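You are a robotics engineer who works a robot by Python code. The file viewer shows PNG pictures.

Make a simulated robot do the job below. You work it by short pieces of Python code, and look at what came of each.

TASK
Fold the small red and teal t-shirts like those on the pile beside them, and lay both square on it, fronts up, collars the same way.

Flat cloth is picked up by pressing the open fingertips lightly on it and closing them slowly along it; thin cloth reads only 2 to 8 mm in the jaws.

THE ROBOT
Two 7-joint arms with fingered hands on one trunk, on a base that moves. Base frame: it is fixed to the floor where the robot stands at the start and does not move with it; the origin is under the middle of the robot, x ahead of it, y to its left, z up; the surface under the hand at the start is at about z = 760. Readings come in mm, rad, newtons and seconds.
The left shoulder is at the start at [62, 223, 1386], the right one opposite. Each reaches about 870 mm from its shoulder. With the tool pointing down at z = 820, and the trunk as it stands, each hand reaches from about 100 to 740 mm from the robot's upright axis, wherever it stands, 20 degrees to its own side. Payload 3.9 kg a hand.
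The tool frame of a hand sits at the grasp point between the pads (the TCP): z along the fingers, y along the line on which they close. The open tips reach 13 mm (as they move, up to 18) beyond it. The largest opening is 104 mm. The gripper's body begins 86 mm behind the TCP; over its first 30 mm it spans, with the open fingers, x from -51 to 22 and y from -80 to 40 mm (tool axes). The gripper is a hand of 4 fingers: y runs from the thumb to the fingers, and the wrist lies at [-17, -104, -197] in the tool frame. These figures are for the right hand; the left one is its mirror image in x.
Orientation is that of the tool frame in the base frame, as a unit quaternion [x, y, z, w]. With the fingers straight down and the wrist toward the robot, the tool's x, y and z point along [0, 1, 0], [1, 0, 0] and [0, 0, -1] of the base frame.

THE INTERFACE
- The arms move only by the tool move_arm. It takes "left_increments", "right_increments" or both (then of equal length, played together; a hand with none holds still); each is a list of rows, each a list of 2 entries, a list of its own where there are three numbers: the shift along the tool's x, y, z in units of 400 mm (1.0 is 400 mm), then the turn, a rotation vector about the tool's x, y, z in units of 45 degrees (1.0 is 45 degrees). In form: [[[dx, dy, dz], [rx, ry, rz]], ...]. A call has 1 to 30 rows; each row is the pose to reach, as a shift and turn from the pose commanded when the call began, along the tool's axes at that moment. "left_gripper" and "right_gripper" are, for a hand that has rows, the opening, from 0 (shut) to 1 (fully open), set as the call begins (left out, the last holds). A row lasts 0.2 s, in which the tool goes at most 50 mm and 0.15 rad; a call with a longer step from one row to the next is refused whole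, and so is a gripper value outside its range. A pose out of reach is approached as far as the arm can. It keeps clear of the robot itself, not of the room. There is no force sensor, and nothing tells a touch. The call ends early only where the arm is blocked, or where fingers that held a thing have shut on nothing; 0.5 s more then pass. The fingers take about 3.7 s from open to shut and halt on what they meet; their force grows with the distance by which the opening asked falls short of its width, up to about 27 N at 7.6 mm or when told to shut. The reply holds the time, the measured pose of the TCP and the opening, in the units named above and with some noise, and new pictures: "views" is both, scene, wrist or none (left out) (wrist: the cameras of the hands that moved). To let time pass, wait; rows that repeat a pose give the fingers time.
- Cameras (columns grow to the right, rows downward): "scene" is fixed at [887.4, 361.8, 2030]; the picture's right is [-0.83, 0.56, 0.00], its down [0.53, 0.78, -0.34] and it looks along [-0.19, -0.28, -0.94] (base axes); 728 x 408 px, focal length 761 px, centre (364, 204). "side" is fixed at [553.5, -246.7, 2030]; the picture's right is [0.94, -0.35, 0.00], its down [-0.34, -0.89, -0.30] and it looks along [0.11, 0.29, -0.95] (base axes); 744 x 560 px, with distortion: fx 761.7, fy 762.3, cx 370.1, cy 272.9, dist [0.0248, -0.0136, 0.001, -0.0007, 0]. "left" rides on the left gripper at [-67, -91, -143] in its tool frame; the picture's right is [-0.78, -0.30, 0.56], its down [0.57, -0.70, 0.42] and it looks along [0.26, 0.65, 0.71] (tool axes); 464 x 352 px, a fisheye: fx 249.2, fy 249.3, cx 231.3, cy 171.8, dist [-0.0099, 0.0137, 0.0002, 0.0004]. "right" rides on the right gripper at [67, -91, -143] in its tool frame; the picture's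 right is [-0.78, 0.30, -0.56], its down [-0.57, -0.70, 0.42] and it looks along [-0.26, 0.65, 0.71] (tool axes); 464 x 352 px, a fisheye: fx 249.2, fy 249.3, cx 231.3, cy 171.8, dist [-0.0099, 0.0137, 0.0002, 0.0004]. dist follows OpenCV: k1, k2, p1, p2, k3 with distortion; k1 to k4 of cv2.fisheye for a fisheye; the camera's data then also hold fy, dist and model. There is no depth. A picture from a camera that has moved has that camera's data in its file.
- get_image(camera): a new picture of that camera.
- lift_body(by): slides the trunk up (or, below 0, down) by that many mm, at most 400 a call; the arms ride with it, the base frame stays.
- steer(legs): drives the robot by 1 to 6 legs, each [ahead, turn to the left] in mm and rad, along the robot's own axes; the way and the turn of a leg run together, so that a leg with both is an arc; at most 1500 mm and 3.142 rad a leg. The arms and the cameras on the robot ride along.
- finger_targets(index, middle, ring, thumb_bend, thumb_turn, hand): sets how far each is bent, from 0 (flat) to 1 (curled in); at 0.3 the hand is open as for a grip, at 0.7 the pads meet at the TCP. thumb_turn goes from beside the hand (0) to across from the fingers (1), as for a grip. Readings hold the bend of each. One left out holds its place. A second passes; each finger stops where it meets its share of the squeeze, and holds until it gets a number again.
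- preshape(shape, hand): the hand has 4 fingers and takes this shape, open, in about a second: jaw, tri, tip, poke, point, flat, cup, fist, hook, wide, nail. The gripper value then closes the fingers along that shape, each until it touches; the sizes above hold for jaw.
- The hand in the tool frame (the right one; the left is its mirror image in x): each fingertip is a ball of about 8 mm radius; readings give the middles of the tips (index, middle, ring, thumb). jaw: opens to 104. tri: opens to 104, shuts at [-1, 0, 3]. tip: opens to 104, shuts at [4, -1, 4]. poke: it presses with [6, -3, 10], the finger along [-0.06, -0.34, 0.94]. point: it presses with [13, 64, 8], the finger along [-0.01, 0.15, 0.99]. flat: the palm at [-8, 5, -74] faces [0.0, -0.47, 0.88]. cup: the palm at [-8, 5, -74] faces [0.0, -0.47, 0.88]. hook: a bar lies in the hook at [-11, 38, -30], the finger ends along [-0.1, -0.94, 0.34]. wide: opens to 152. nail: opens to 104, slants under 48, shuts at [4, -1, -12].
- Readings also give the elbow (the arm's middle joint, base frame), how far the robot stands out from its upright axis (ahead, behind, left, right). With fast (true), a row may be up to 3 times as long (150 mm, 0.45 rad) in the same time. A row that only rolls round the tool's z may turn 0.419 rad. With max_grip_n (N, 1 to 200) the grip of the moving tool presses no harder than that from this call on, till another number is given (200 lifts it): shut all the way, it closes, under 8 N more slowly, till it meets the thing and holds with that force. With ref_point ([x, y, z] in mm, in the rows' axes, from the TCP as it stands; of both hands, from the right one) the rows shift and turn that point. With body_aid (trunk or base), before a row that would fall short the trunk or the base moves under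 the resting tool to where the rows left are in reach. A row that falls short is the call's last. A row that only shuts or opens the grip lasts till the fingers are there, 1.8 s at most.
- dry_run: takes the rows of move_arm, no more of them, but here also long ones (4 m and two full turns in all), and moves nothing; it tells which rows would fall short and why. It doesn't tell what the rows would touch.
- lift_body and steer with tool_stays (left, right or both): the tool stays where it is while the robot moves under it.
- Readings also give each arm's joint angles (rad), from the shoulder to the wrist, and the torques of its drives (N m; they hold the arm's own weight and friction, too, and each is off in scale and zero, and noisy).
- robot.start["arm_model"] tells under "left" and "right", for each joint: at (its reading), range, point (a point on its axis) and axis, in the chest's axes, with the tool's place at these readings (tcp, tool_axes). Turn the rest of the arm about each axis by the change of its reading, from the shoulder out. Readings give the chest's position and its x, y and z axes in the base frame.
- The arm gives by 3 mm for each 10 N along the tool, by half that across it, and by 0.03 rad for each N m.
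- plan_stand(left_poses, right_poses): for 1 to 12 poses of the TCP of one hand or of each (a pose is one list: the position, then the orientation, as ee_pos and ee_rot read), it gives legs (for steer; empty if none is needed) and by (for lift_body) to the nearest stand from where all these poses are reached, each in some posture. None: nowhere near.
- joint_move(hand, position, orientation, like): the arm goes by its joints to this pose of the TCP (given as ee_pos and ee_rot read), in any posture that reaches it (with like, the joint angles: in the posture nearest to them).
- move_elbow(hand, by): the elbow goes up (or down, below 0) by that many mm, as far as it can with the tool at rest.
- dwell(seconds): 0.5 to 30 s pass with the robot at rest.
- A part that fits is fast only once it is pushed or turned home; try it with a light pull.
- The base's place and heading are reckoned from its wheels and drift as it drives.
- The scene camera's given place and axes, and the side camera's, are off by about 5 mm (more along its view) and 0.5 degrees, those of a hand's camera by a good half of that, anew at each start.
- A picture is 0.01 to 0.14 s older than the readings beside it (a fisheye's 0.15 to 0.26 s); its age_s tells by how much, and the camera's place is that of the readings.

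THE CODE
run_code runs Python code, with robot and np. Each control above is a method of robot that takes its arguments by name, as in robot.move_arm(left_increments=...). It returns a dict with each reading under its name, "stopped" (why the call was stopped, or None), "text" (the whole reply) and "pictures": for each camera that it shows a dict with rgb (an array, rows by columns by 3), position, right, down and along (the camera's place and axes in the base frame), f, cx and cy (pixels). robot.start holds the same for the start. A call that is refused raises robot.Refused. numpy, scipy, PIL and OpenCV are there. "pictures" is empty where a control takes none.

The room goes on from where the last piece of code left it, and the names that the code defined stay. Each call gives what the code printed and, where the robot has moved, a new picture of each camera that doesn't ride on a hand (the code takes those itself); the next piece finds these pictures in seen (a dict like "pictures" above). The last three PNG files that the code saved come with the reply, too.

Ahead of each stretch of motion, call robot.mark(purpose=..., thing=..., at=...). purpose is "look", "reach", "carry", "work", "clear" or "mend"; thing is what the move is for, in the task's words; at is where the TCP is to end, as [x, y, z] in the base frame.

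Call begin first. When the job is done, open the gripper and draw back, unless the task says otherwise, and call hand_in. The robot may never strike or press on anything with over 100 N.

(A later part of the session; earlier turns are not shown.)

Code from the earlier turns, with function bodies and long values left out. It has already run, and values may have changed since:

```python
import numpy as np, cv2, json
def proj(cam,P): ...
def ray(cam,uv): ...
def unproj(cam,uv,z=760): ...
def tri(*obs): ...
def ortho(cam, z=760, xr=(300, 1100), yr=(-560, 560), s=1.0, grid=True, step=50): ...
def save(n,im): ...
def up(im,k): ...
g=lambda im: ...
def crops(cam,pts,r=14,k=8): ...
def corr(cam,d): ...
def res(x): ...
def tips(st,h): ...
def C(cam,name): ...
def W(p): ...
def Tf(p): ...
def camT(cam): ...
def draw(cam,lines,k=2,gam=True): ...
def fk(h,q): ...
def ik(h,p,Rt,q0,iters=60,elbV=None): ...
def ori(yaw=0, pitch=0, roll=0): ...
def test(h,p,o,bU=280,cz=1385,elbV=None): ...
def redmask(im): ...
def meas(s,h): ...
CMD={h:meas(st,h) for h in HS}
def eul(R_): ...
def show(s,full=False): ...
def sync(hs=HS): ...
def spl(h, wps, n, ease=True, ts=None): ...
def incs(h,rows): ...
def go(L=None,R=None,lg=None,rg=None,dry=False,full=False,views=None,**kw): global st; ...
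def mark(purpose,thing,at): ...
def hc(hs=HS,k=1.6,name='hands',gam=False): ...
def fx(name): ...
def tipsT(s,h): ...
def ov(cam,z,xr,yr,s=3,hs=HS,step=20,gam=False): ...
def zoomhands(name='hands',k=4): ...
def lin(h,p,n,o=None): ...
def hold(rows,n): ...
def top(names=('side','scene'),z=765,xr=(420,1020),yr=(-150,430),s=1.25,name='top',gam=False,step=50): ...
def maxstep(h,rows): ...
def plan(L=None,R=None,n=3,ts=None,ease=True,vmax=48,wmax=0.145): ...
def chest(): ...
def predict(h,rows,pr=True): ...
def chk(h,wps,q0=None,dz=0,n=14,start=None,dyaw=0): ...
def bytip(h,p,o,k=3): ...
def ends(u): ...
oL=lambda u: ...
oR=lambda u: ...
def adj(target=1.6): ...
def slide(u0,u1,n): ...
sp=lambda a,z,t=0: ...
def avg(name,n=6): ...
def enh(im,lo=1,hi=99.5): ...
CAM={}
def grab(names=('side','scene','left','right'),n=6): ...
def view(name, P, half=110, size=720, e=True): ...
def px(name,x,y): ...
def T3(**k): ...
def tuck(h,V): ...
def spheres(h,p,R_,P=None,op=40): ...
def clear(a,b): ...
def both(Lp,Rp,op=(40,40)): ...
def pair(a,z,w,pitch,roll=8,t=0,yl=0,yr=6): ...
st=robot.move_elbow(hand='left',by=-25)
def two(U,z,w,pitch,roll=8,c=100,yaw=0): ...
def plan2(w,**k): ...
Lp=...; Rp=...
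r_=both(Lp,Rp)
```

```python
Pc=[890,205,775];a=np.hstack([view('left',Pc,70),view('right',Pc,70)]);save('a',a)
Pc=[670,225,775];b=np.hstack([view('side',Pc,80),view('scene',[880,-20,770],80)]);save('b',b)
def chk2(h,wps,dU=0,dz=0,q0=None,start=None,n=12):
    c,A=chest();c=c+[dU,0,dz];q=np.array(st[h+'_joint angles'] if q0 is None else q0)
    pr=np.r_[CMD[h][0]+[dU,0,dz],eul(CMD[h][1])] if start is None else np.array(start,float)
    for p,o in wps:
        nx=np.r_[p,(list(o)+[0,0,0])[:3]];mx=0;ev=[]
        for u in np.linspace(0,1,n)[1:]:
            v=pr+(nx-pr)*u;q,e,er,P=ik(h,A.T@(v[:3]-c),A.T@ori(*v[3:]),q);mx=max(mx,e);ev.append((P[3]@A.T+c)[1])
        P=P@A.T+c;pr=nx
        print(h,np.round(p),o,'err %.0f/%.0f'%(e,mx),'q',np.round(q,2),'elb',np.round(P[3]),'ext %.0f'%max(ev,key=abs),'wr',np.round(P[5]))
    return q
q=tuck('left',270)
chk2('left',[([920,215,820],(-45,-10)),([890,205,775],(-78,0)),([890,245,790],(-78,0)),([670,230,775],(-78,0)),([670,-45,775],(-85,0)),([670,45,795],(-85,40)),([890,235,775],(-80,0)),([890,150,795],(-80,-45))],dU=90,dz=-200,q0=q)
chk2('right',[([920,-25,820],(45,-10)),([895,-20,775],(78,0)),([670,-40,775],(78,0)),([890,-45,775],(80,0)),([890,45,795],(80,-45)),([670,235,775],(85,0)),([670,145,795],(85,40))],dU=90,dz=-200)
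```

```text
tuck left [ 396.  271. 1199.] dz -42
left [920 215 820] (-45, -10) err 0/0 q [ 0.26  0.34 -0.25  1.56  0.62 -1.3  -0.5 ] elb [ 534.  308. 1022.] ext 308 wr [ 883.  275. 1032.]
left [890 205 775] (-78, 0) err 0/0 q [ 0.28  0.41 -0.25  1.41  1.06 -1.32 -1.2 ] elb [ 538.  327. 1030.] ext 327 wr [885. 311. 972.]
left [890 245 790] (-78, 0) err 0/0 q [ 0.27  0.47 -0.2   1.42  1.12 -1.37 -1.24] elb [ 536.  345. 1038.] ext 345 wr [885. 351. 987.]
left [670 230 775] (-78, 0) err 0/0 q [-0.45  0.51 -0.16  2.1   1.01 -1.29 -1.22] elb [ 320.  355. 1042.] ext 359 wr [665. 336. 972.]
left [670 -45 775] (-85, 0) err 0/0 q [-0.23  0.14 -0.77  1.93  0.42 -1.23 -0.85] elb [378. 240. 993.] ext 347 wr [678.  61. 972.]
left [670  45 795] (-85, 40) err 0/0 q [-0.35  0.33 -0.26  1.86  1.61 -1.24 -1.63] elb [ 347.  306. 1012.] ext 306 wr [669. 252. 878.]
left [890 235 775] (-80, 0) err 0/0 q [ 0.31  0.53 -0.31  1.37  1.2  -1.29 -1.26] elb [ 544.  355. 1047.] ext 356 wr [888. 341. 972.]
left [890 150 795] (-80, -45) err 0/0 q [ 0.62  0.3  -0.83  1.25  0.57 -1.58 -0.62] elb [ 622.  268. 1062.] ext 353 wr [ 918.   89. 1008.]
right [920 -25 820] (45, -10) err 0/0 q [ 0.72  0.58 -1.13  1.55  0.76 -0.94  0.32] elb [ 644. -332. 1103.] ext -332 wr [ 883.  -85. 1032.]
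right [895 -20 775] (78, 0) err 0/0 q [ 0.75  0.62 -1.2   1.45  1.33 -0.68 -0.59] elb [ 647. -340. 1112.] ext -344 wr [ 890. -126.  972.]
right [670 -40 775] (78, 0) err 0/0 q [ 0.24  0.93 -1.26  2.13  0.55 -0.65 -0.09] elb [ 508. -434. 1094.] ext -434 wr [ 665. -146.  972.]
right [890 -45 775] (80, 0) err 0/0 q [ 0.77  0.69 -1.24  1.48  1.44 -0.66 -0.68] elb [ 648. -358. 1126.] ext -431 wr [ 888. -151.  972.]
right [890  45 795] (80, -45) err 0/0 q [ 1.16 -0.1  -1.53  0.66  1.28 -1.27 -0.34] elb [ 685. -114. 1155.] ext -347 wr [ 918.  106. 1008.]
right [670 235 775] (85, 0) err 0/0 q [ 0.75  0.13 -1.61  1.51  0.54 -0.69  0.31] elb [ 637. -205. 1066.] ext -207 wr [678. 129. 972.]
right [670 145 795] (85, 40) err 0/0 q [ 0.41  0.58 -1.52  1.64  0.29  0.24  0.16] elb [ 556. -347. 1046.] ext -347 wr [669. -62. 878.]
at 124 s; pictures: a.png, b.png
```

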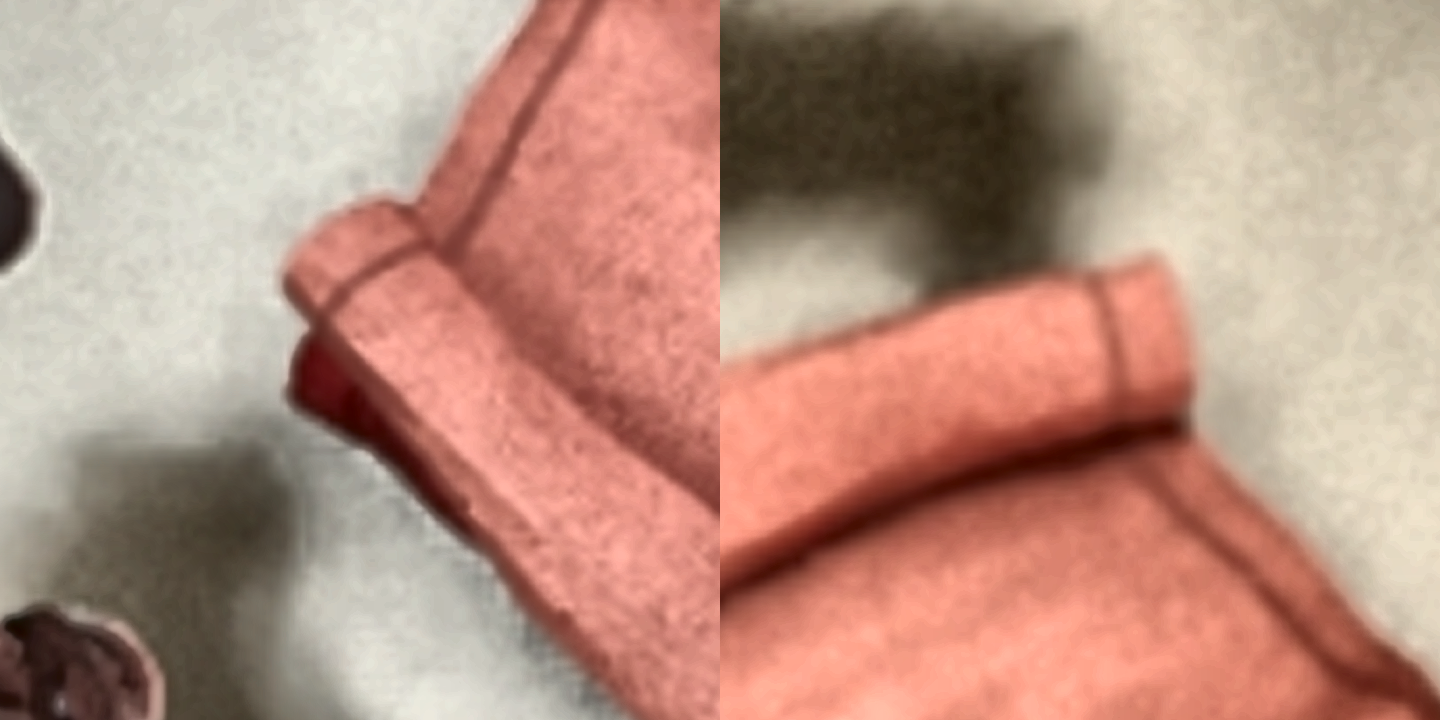

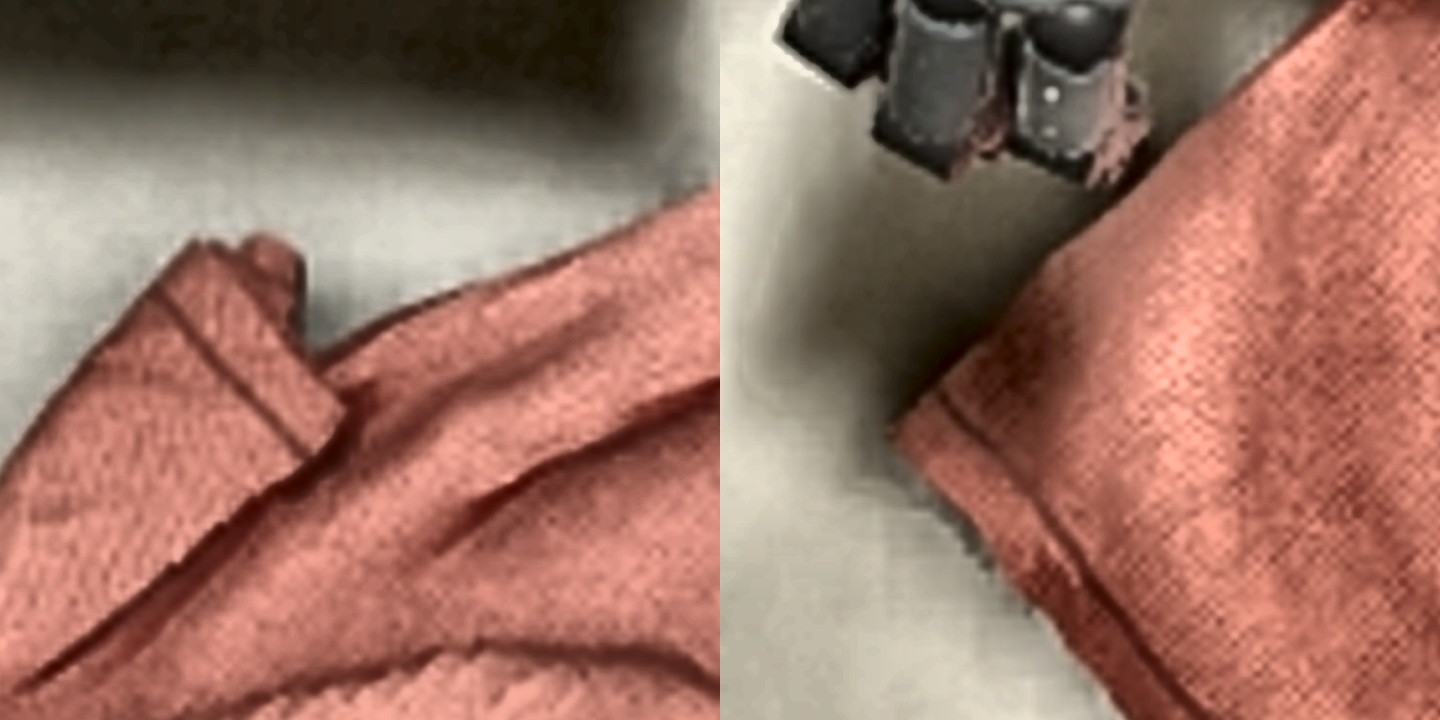

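```python
mark('reach','red t-shirt',[893,-7,830])
st=robot.move_elbow(hand='left',by=-42);st=robot.move_elbow(hand='right',by=-25);show(st)
Lp,Rp=plan([([700,130,990],(-50,-8,0)),([570,-32,1030],(-88,0,0))],[([825,-30,985],(50,-10,0)),([803,-7,1030],(80,0,0))],n=10)
r_=both(Lp,Rp)
```

```text
t 126.3 stopped None chest z 1480.6
left [829.5 236.4 931.8] [-19.8   0.2   0.3] d [-0.5  1.4  1.8] open 41.8 elb [ 395.  289. 1203.] bend [0.54, 0.54, 0.54, 0.54, 1.0]
right [829.  -33.8 931. ] [20.   0.1 -0.1] d [-1.   1.2  1. ] open 40.7 elb [ 457. -272. 1216.] bend [0.54, 0.54, 0.54, 0.55, 1.0]
left 11 rows; max err 0.0 0.00 outer elbow [ 318.  314. 1205.] outer wrist [ 733.  282. 1133.] end q [-0.11  0.36 -0.86  2.14  0.54 -1.27 -0.65]
right 11 rows; max err 0.0 0.00 outer elbow [ 534. -335. 1287.] outer wrist [ 801. -113. 1227.] end q [ 0.61  0.56 -0.92  1.57  1.17 -0.95 -0.59]
hands 76 (row 7) left wall 75 right wall 34 lowest body z 951
at 126 s; pictures: scene, side
```

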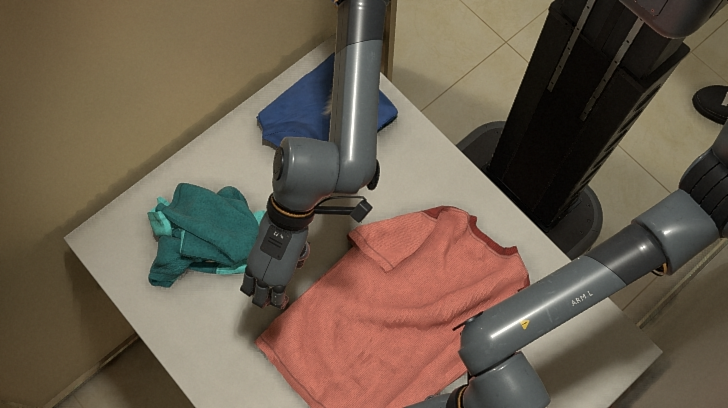

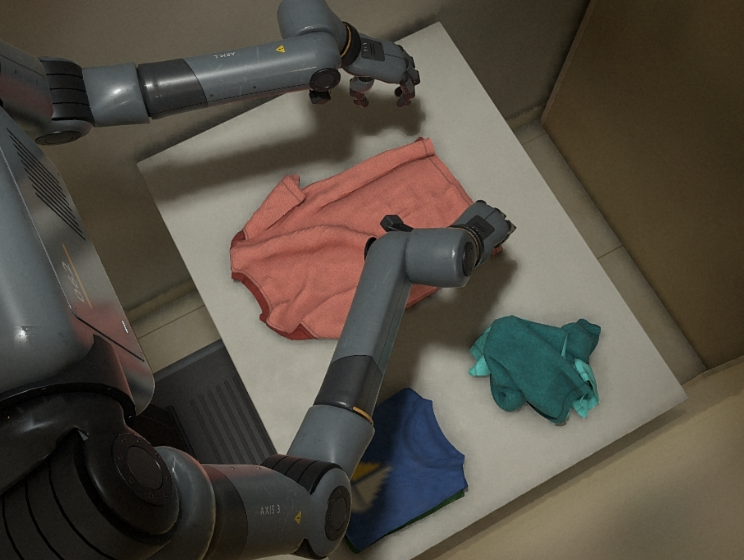

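```python
go(Lp,Rp,lg=0.38,rg=0.38)
st=robot.move_elbow(hand='right',by=-35)
st=robot.steer(legs=[[90,0]]);print(st['stopped'],st['robot x, y, heading'])
st=robot.lift_body(by=-200);sync();show(st)
grab(n=3)
save('ov',np.hstack([ov(CAM['left'],768,(570,770),(-130,70),s=3.5),ov(CAM['right'],765,(790,990),(-100,100),s=3.5)]))
save('ov2',np.hstack([ov(CAM['side'],768,(460,980),(-130,320),s=1.5,step=50),ov(CAM['scene'],768,(460,980),(-130,320),s=1.5,step=50)]))
```

```text
t 129.3 stopped None chest z 1479.9
left [ 569.2  -31.8 1031. ] [-88.   -0.2   0.1] d [-0.8  0.2  1. ] open 39.7 elb [ 320.  304. 1201.] bend [0.55, 0.55, 0.55, 0.54, 1.0]
right [ 802.4   -6.1 1030.9] [80.5  0.1  0. ] d [-0.6  0.9  0.9] open 39.5 elb [ 533. -333. 1284.] bend [0.55, 0.55, 0.55, 0.55, 1.0]
None [354.1, 46.0, 0.138]
t 134.8 stopped None chest z 1279.2
left [658.8 -29.7 831.7] [-87.9  -0.2   0.1] d [0. 0. 0.] open 39.7 elb [ 409.  304. 1000.] bend [0.55, 0.55, 0.55, 0.54, 1.0]
right [891.8  -4.3 831.7] [80.4  0.2  0. ] d [0. 0. 0.] open 39.5 elb [ 599. -306. 1053.] bend [0.55, 0.55, 0.55, 0.55, 1.0]
at 135 s; pictures: scene, side, ov.png, ov2.png
```

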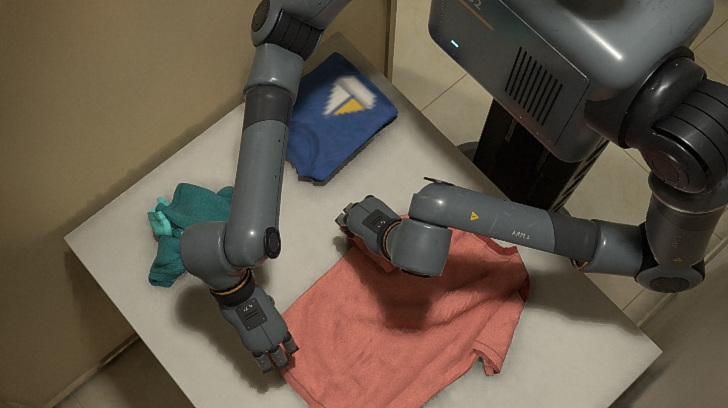

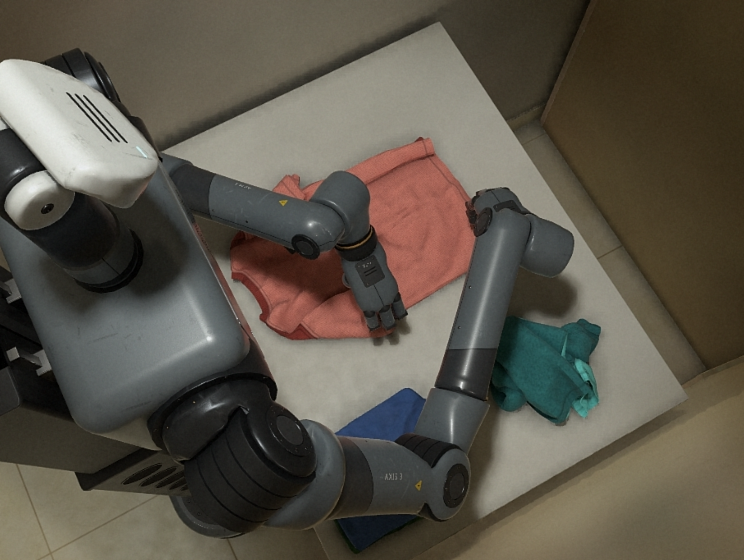

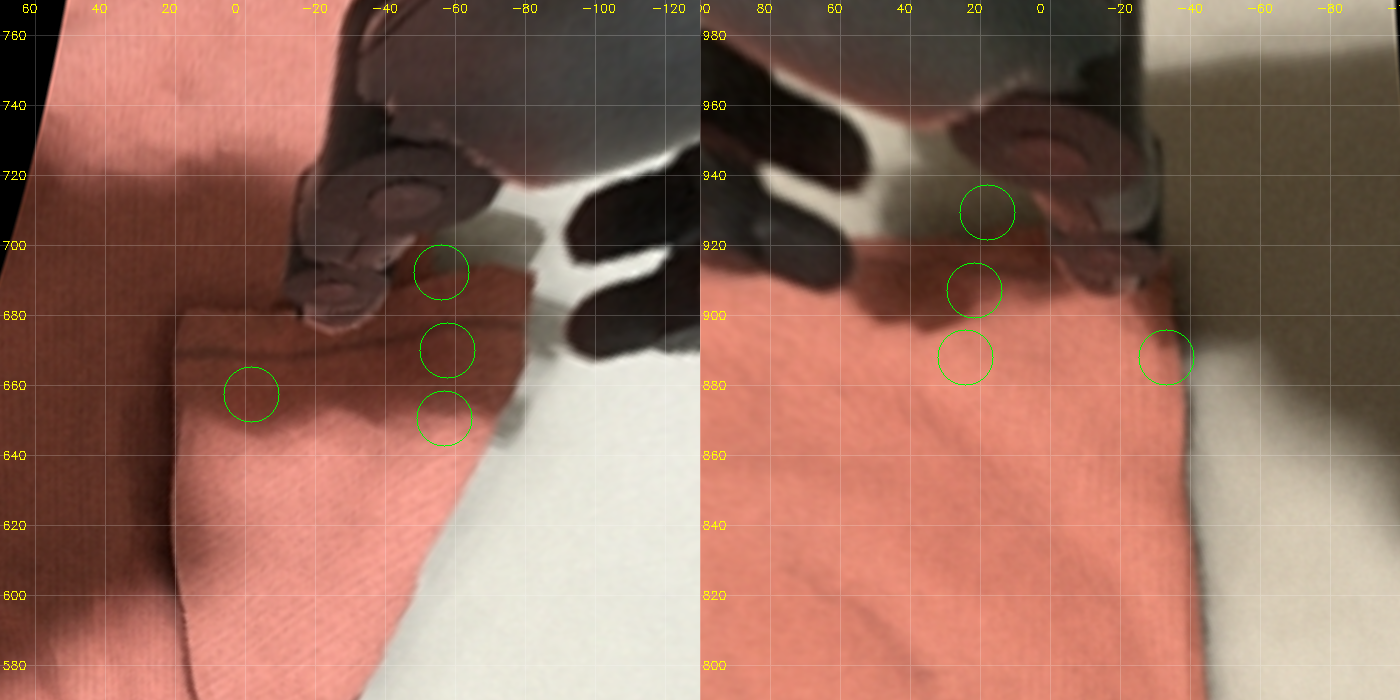

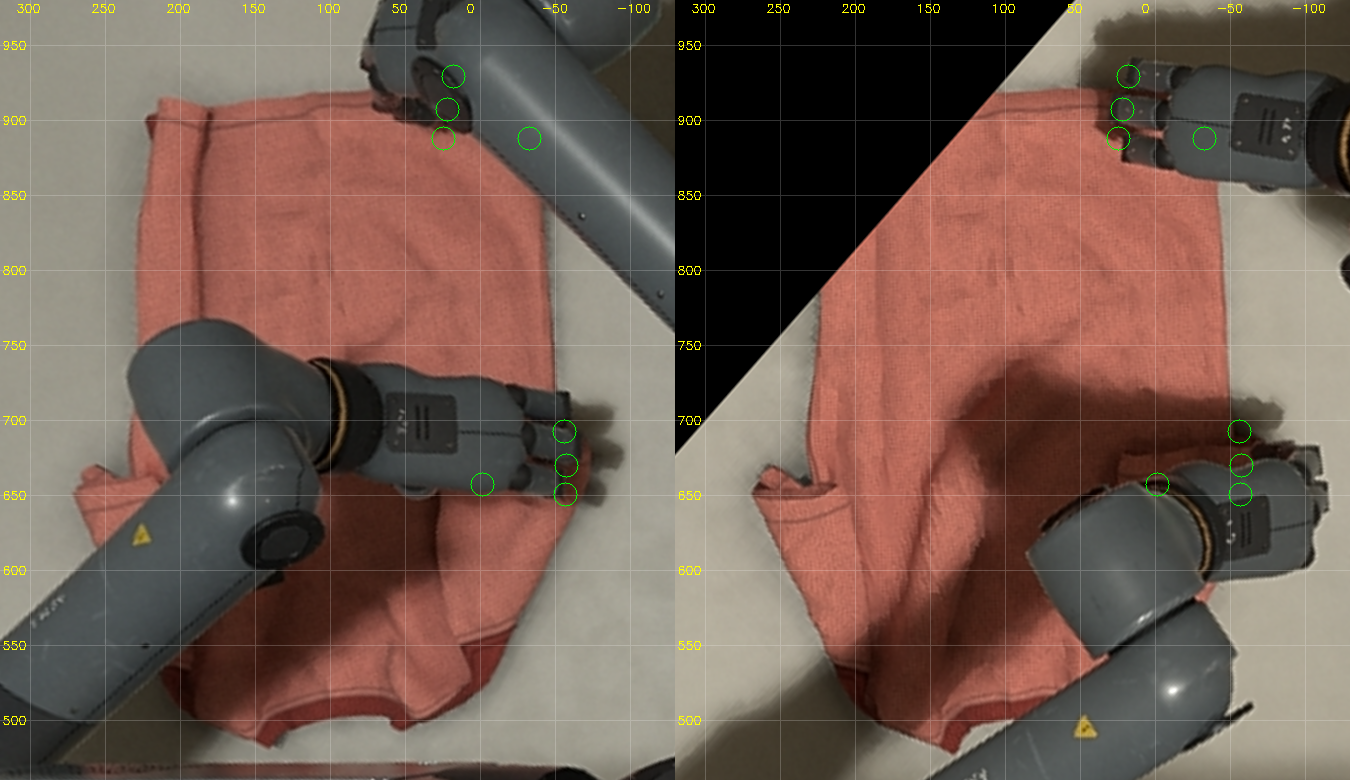

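```python
def press(tg,n=5,target=1.6):
    # tg: {hand:(pos,ori)}; go there, then return heights that give a light load
    Lp,Rp=plan([tg['left']] if 'left' in tg else None,[tg['right']] if 'right' in tg else None,n=n);go(Lp,Rp)
    return {h:CMD[h][0][2]+float(np.clip(meas(st,h)[0][2]-CMD[h][0][2]-target,-3,2)) for h in tg}
mark('reach','red t-shirt',[890,-8,772])
Z=press({'left':([660,-34,773],(-88,0,0)),'right':([890,-8,772],(82,0,0))});print(Z)
zoomhands('h1')
```

```text
t 136.2 stopped None chest z 1279.4
left [659.5 -34.5 775.2] [-87.9   0.    0.2] d [-0.5 -0.5  2.2] open 40.3 elb [ 410.  300. 1000.] bend [0.56, 0.55, 0.55, 0.53, 1.0]
right [889.3  -7.5 773.4] [82.   0.3  0. ] d [-0.7  0.5  1.4] open 39.5 elb [ 597. -290. 1047.] bend [0.55, 0.55, 0.55, 0.55, 1.0]
{'left': np.float64(773.6), 'right': np.float64(771.8)}
at 136 s; pictures: scene, side, h1.png
```

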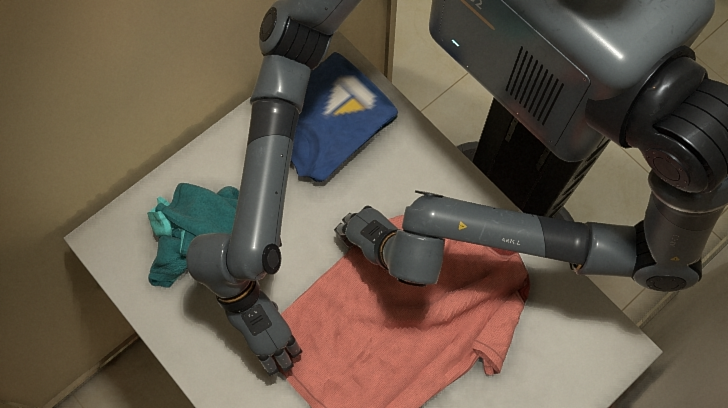

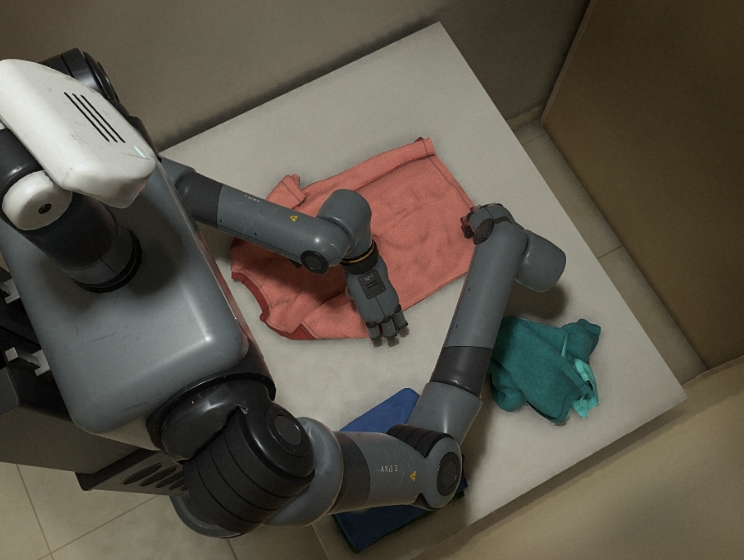

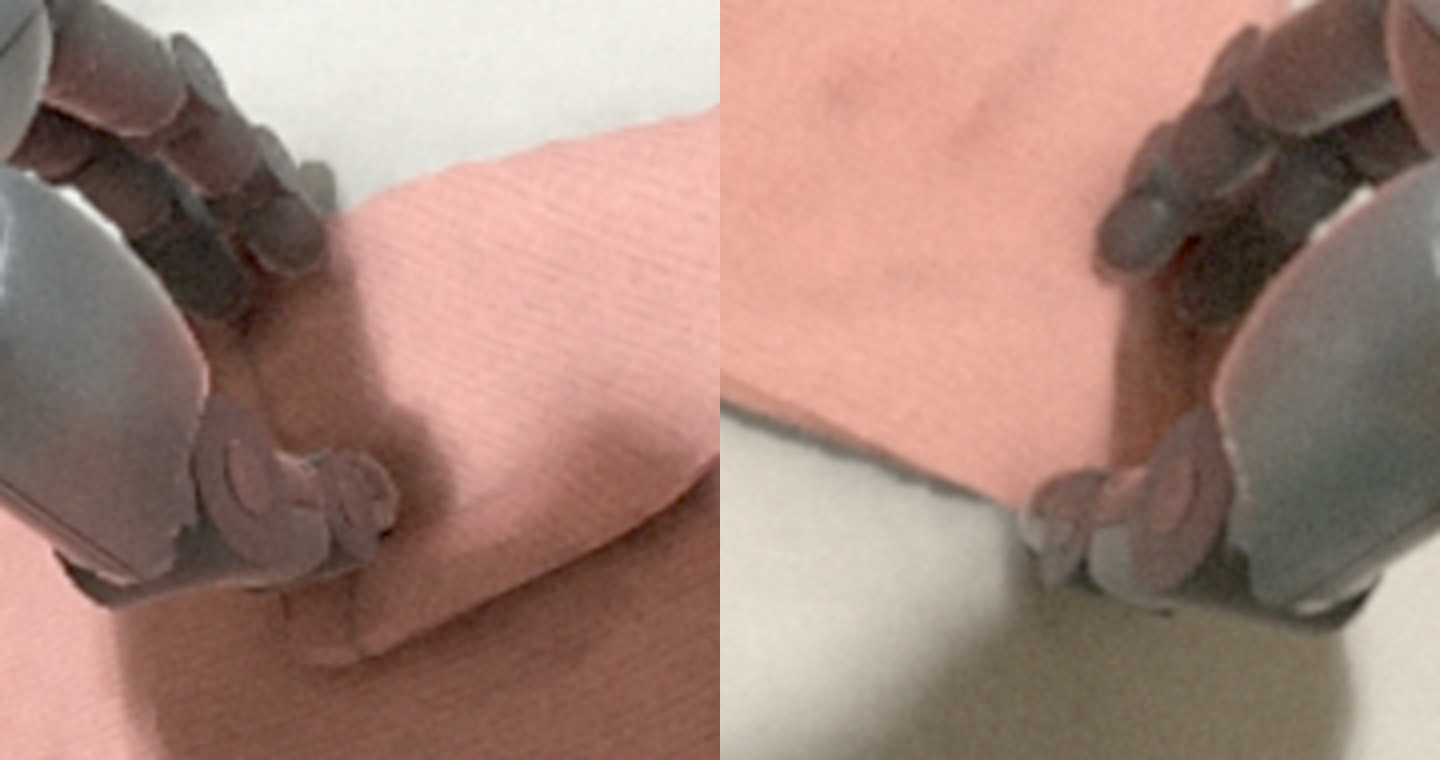

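```python
mark('work','red t-shirt',[890,-46,782])
go(hold(lin('left',[660,-52,Z['left']-0.5],6),2),hold(lin('right',[889,-26,Z['right']],6),2),lg=0,rg=0,full=True)
Lp,Rp=plan([([660,-64,783],(-88,0,0))],[([889,-50,781],(82,0,0))],n=4);both(Lp,Rp,op=(0,0));go(Lp,Rp)
hc(gam=True);top(xr=(460,980),yr=(-150,320),s=1.5,gam=True)
```

```text
t 138.3 stopped None chest z 1279.1
left [659.2 -53.5 775.2] [-88.1   0.4   0.1] d [-0.8 -1.5  2.1] open 4.9 elb [416. 288. 996.] bend [0.71, 0.71, 0.71, 0.6, 1.0]
   tips [[-6.0, 2.0, 4.1], [11.1, 1.2, 3.0], [30.2, 3.7, -0.2], [1.0, -24.1, 3.6]] tq [2.68, -0.6, 1.17, 4.68, -0.55, -0.02, -0.02] q [-0.086, 0.307, -0.915, 1.95, 0.518, -1.131, -0.693]
right [888.3 -24.3 774.6] [82.   0.5 -0.1] d [-0.7  1.7  2.8] open 0.0 elb [ 592. -302. 1047.] bend [0.69, 0.69, 0.72, 0.7, 1.0]
   tips [[6.5, 4.5, 5.6], [-10.4, 6.8, 4.7], [-29.6, 1.1, 0.9], [-1.4, -10.2, 3.7]] tq [8.69, 4.08, 6.46, 4.59, -0.72, 0.15, -0.13] q [0.471, 0.401, -0.744, 1.405, 1.091, -1.023, -0.857]
left 4 rows; max err 0.0 0.00 outer elbow [416. 288. 996.] outer wrist [673.  51. 971.] end q [-0.07  0.28 -0.93  1.95  0.5  -1.15 -0.67]
right 4 rows; max err 0.0 0.00 outer elbow [ 587. -317. 1051.] outer wrist [ 891. -156.  978.] end q [ 0.45  0.45 -0.71  1.45  1.12 -1.05 -0.88]
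hands 91 (row 0) left wall 101 right wall 52 lowest body z 790
t 140.1 stopped None chest z 1279.3
left [659.8 -64.1 781.8] [-88.    0.1  -0.1] d [-0.2 -0.1 -1.2] open 0.0 elb [419. 282. 994.] bend [0.71, 0.71, 0.72, 0.63, 1.0]
right [888.5 -50.2 780. ] [81.9  0.1  0.2] d [-0.5 -0.2 -1. ] open 0.0 elb [ 586. -318. 1050.] bend [0.7, 0.7, 0.72, 0.7, 1.0]
at 140 s; pictures: scene, side, hands.png, top.png
```

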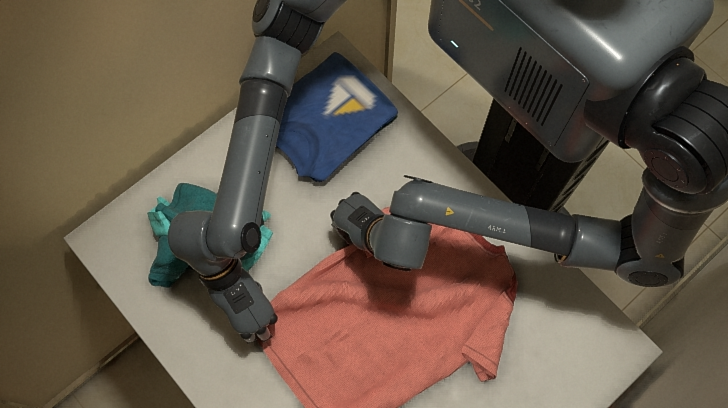

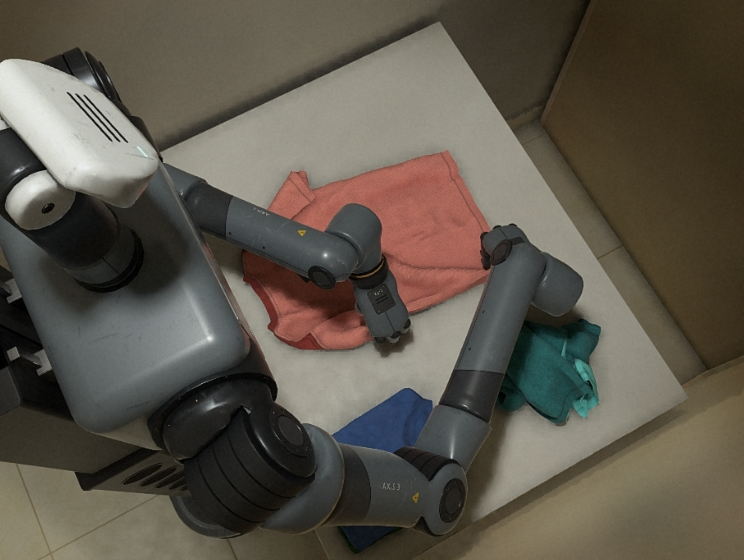

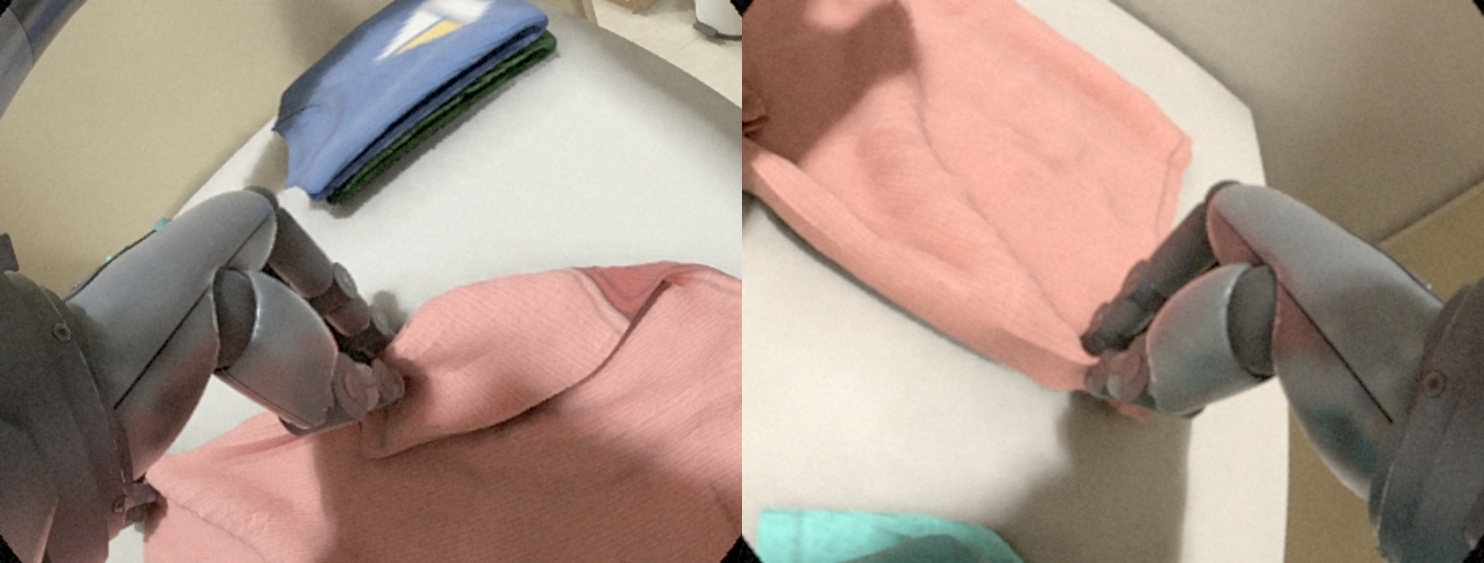

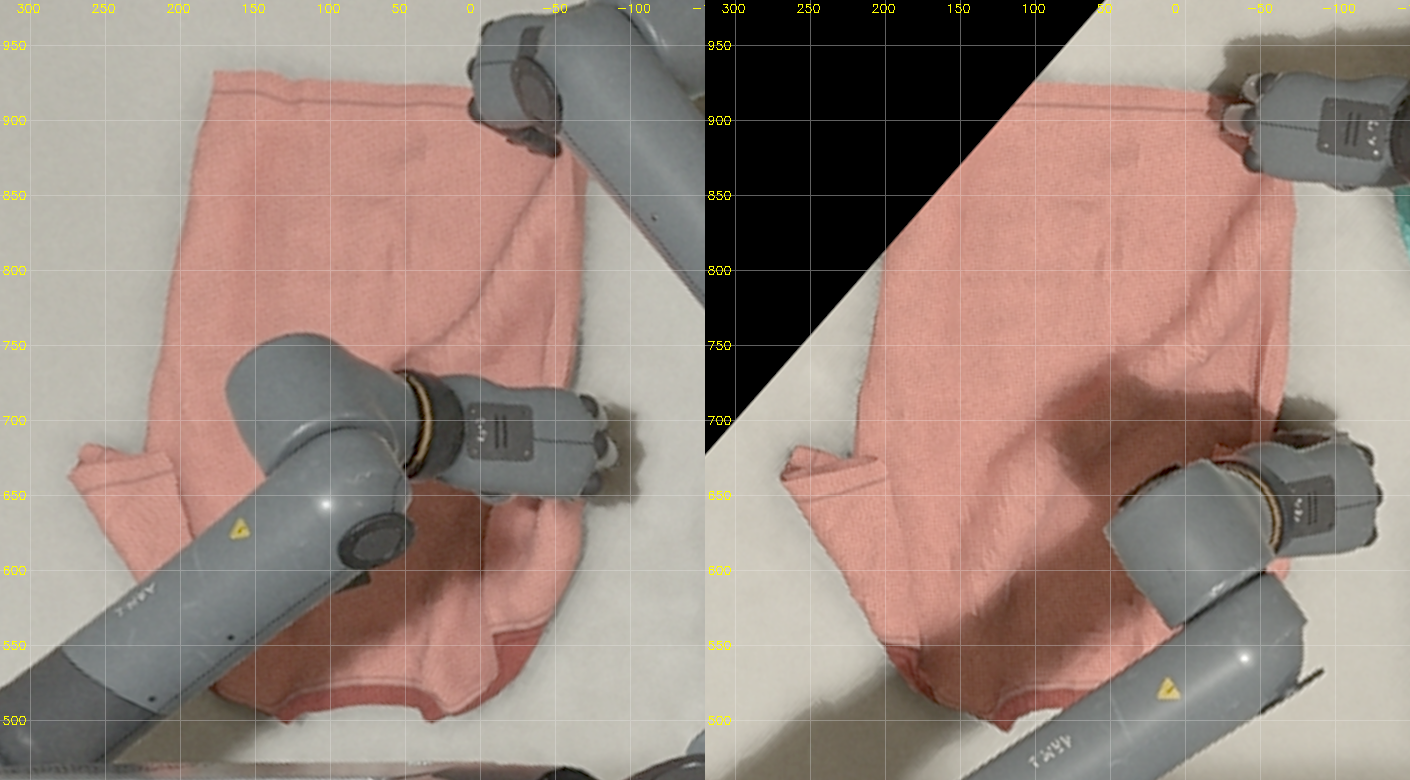

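```python
Lp,Rp=plan([([660,-55,805],(-88,8,0)),([660,-25,822],(-88,22,0))],[([889,-42,800],(82,-8,0)),([889,-18,815],(82,-22,0))],n=5);r_=both(Lp,Rp,op=(0,0));go(Lp,Rp)
grab(n=4);hc(gam=True)
Pc=[760,-30,785];save('a',np.hstack([view('side',Pc,200),view('scene',Pc,200)]))
save('b',np.hstack([view('side',[850,170,770],100),view('right',[880,150,770],100)]))
```

```text
left 5 rows; max err 0.0 0.00 outer elbow [ 385.  345. 1018.] outer wrist [671. 146. 965.] end q [-0.2   0.5  -0.69  2.12  1.08 -0.96 -1.04]
right 5 rows; max err 0.0 0.00 outer elbow [ 591. -317. 1052.] outer wrist [ 892. -147.  987.] end q [ 0.66  0.34 -0.91  1.41  0.85 -1.32 -0.5 ]
hands 96 (row 0) left wall 44 right wall 52 lowest body z 804
t 141.6 stopped None chest z 1278.5
left [661.4 -25.1 820.7] [-88.   21.8  -0.2] d [ 1.4 -0.1 -1.3] open 0.0 elb [ 383.  340. 1015.] bend [0.7, 0.71, 0.72, 0.64, 1.0]
right [889.  -17.8 815. ] [ 81.9 -22.1  -0. ] d [0.  0.2 0. ] open 0.0 elb [ 637. -271. 1072.] bend [0.7, 0.7, 0.72, 0.7, 1.0]
at 142 s; pictures: scene, side, hands.png, a.png, b.png
```

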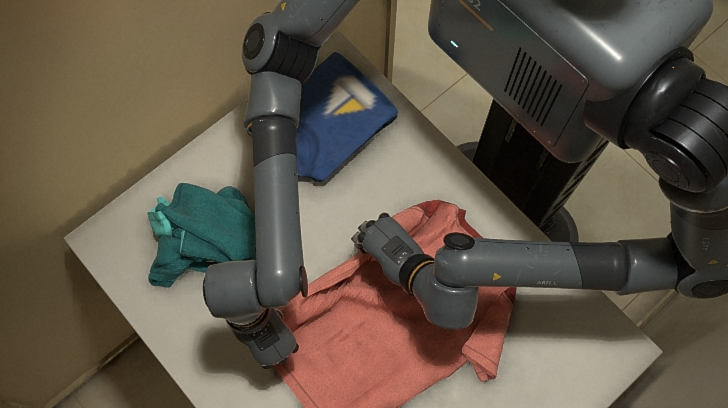

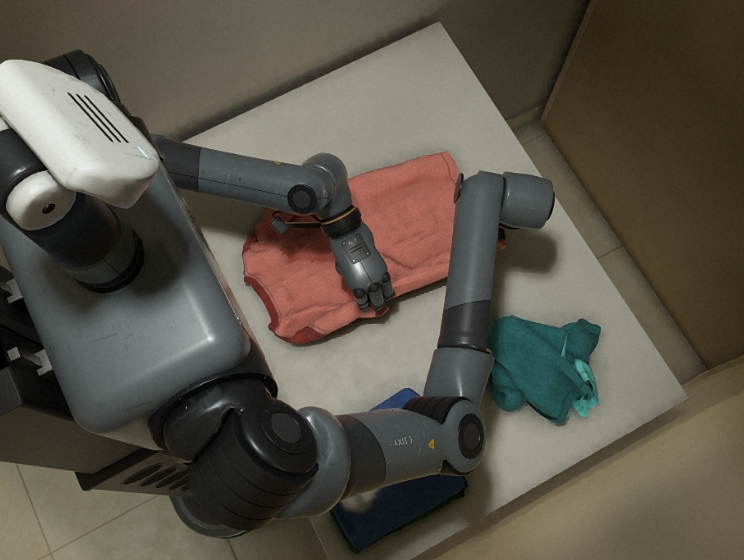

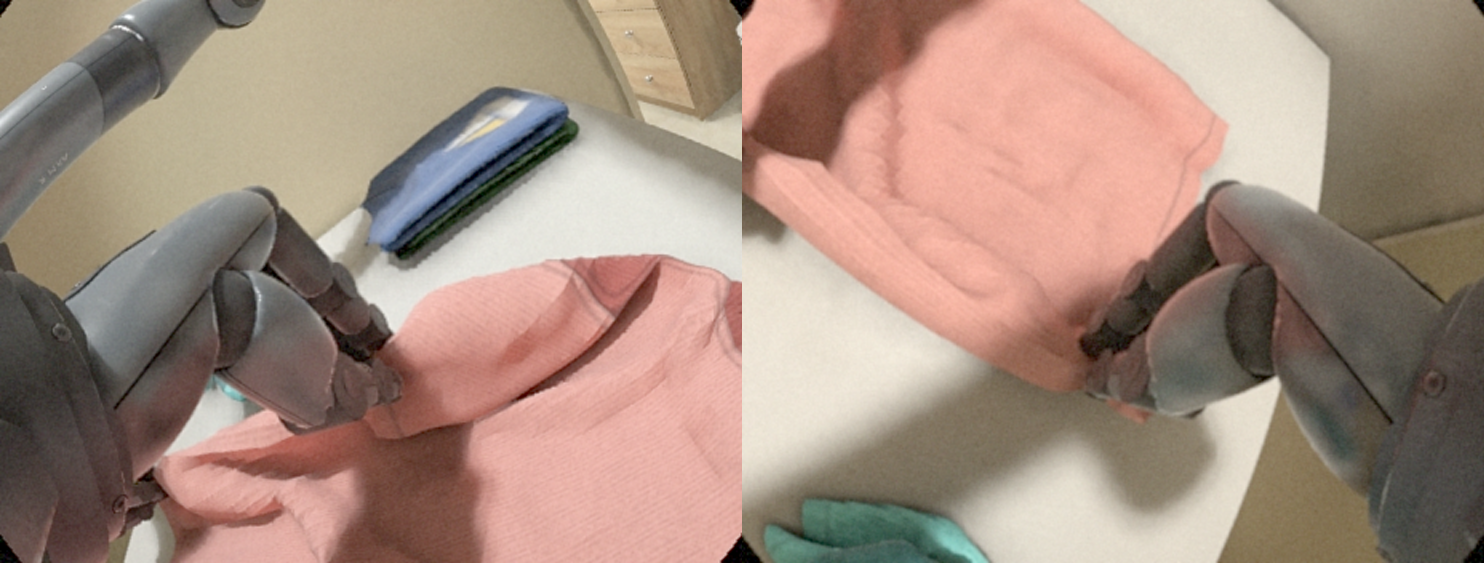

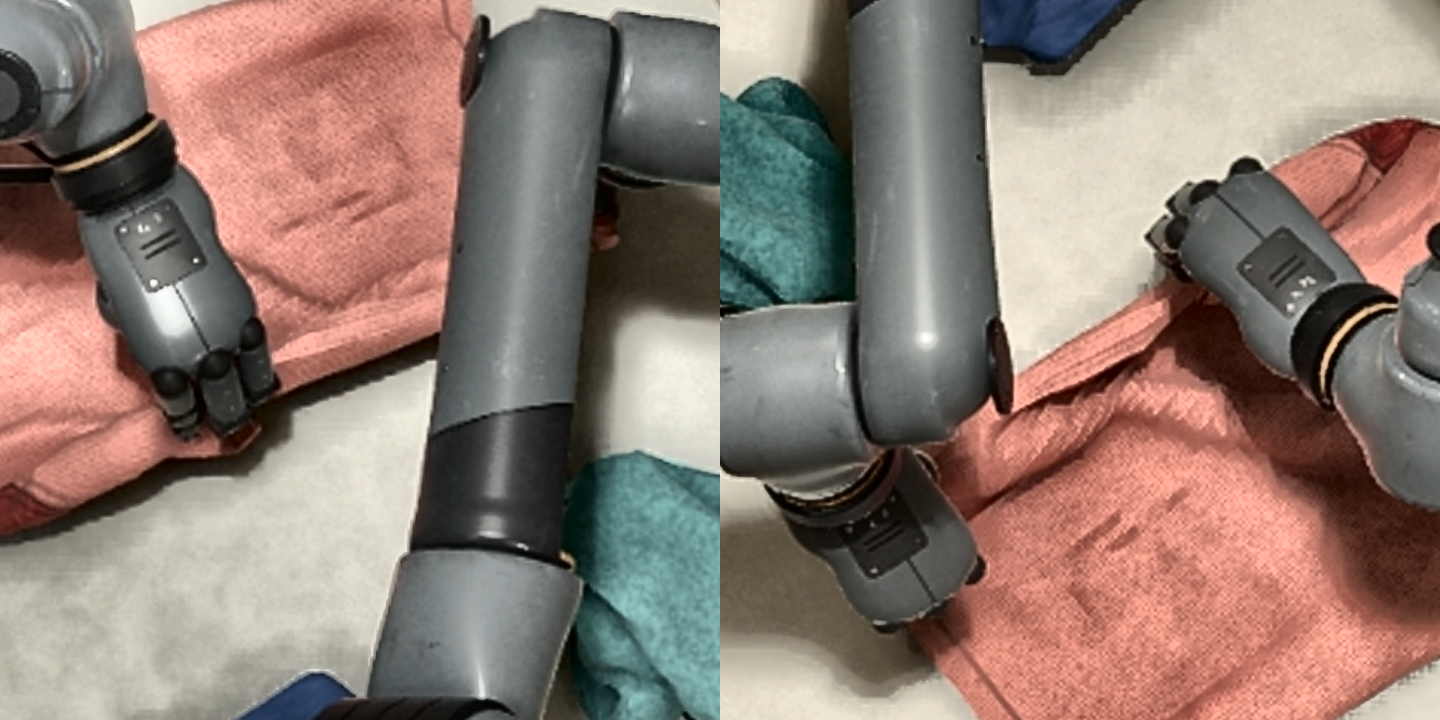

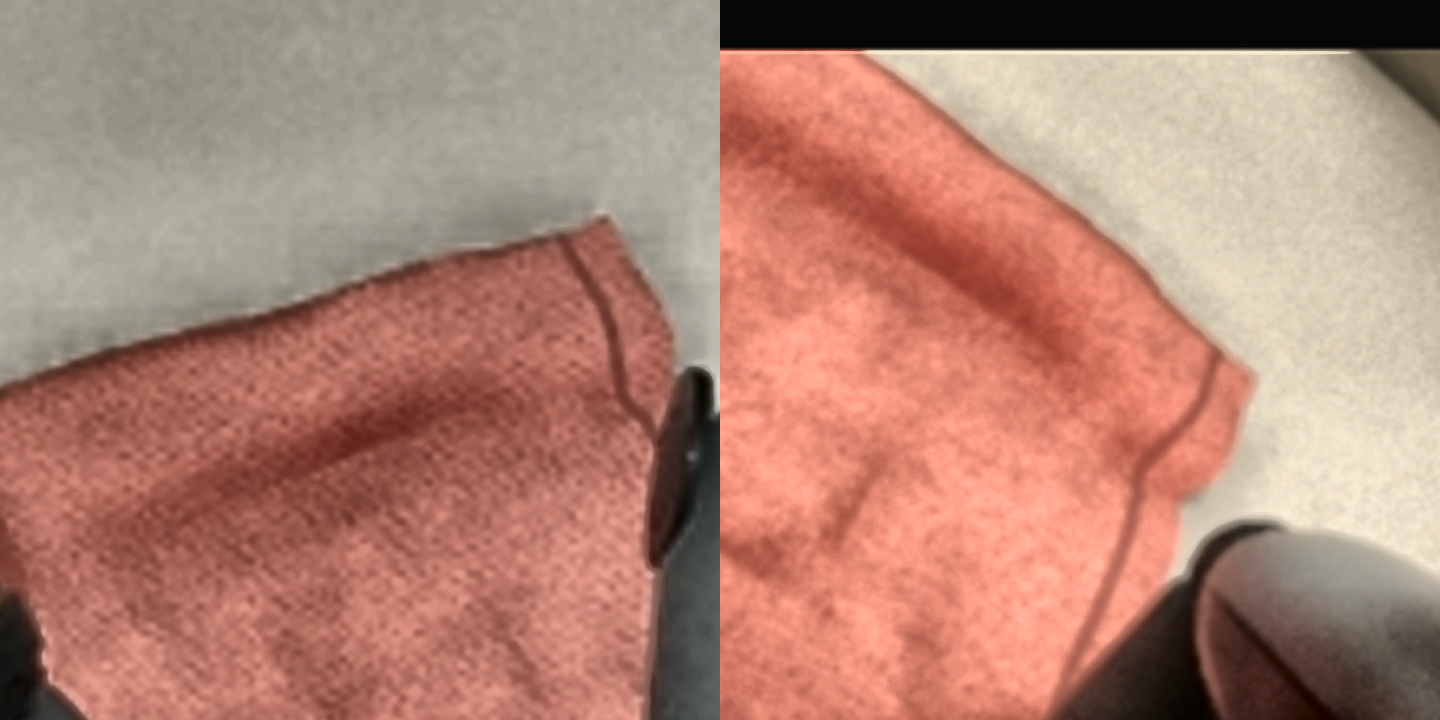

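```python
mark('mend','red t-shirt',[889,90,900])
Lp,Rp=plan([([660,20,870],(-88,10,0)),([660,85,905],(-85,-5,0))],[([889,20,868],(78,-12,0)),([889,85,905],(72,0,0))],n=7);r_=both(Lp,Rp,op=(0,0))
if r_[3]<3 and r_[0]>10 and r_[1]>15 and r_[2]>15:
    go(Lp,Rp);grab(n=4);hc(gam=True)
    Pc=[740,40,810];save('a',np.hstack([view('side',Pc,240),view('scene',Pc,240)]))
```

```text
left 7 rows; max err 2.8 0.01 outer elbow [ 401.  388. 1040.] outer wrist [ 670.  174. 1108.] end q [-0.16  0.66 -0.61  2.48  0.76 -1.44 -0.57]
right 7 rows; max err 0.0 0.00 outer elbow [ 632. -278. 1069.] outer wrist [ 899.  -45. 1059.] end q [ 0.59  0.27 -0.78  1.64  0.8  -1.19 -0.28]
hands 80 (row 6) left wall 1 right wall 91 lowest body z 829
at 142 s; pictures: none, as the robot has not moved
```

```python
st=robot.move_elbow(hand='left',by=-22)
st=robot.lift_body(by=90);sync();show(st)
Lp,Rp=plan([([662,85,905],(-85,-5,0))],[([889,85,905],(72,0,0))],n=5);r_=both(Lp,Rp,op=(0,0))
if r_[3]<3 and r_[0]>10 and r_[1]>15 and r_[2]>15:
    go(Lp,Rp);grab(n=4);hc(gam=True)
    Pc=[740,40,810];save('a',np.hstack([view('side',Pc,240),view('scene',Pc,240)]))
```

```text
t 144.2 stopped None chest z 1368.7
left [661.5 -25.1 910.2] [-88.   21.8  -0.2] d [0. 0. 0.] open 0.0 elb [ 366.  312. 1098.] bend [0.7, 0.71, 0.72, 0.64, 1.0]
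right [888.9 -18.4 903.5] [ 81.9 -22.   -0. ] d [0. 0. 0.] open 0.0 elb [ 636. -271. 1161.] bend [0.7, 0.7, 0.72, 0.7, 1.0]
left 6 rows; max err 0.0 0.00 outer elbow [ 367.  348. 1112.] outer wrist [ 671.  173. 1110.] end q [-0.26  0.51 -0.63  2.25  0.64 -1.32 -0.8 ]
right 6 rows; max err 0.0 0.00 outer elbow [ 635. -270. 1159.] outer wrist [ 901.  -42. 1124.] end q [ 0.54  0.22 -0.84  1.42  0.78 -0.99 -0.4 ]
hands 79 (row 5) left wall 41 right wall 99 lowest body z 911
t 146.1 stopped None chest z 1368.4
left [661.4  85.  905.2] [-84.8  -5.   -0. ] d [-0.6 -0.   0.2] open 0.0 elb [ 365.  348. 1112.] bend [0.71, 0.71, 0.72, 0.64, 1.0]
right [889.2  85.6 906. ] [71.9 -0.   0.1] d [0.2 0.6 1. ] open 0.0 elb [ 606. -246. 1133.] bend [0.7, 0.7, 0.72, 0.7, 1.0]
at 146 s; pictures: scene, side, hands.png, a.png
```

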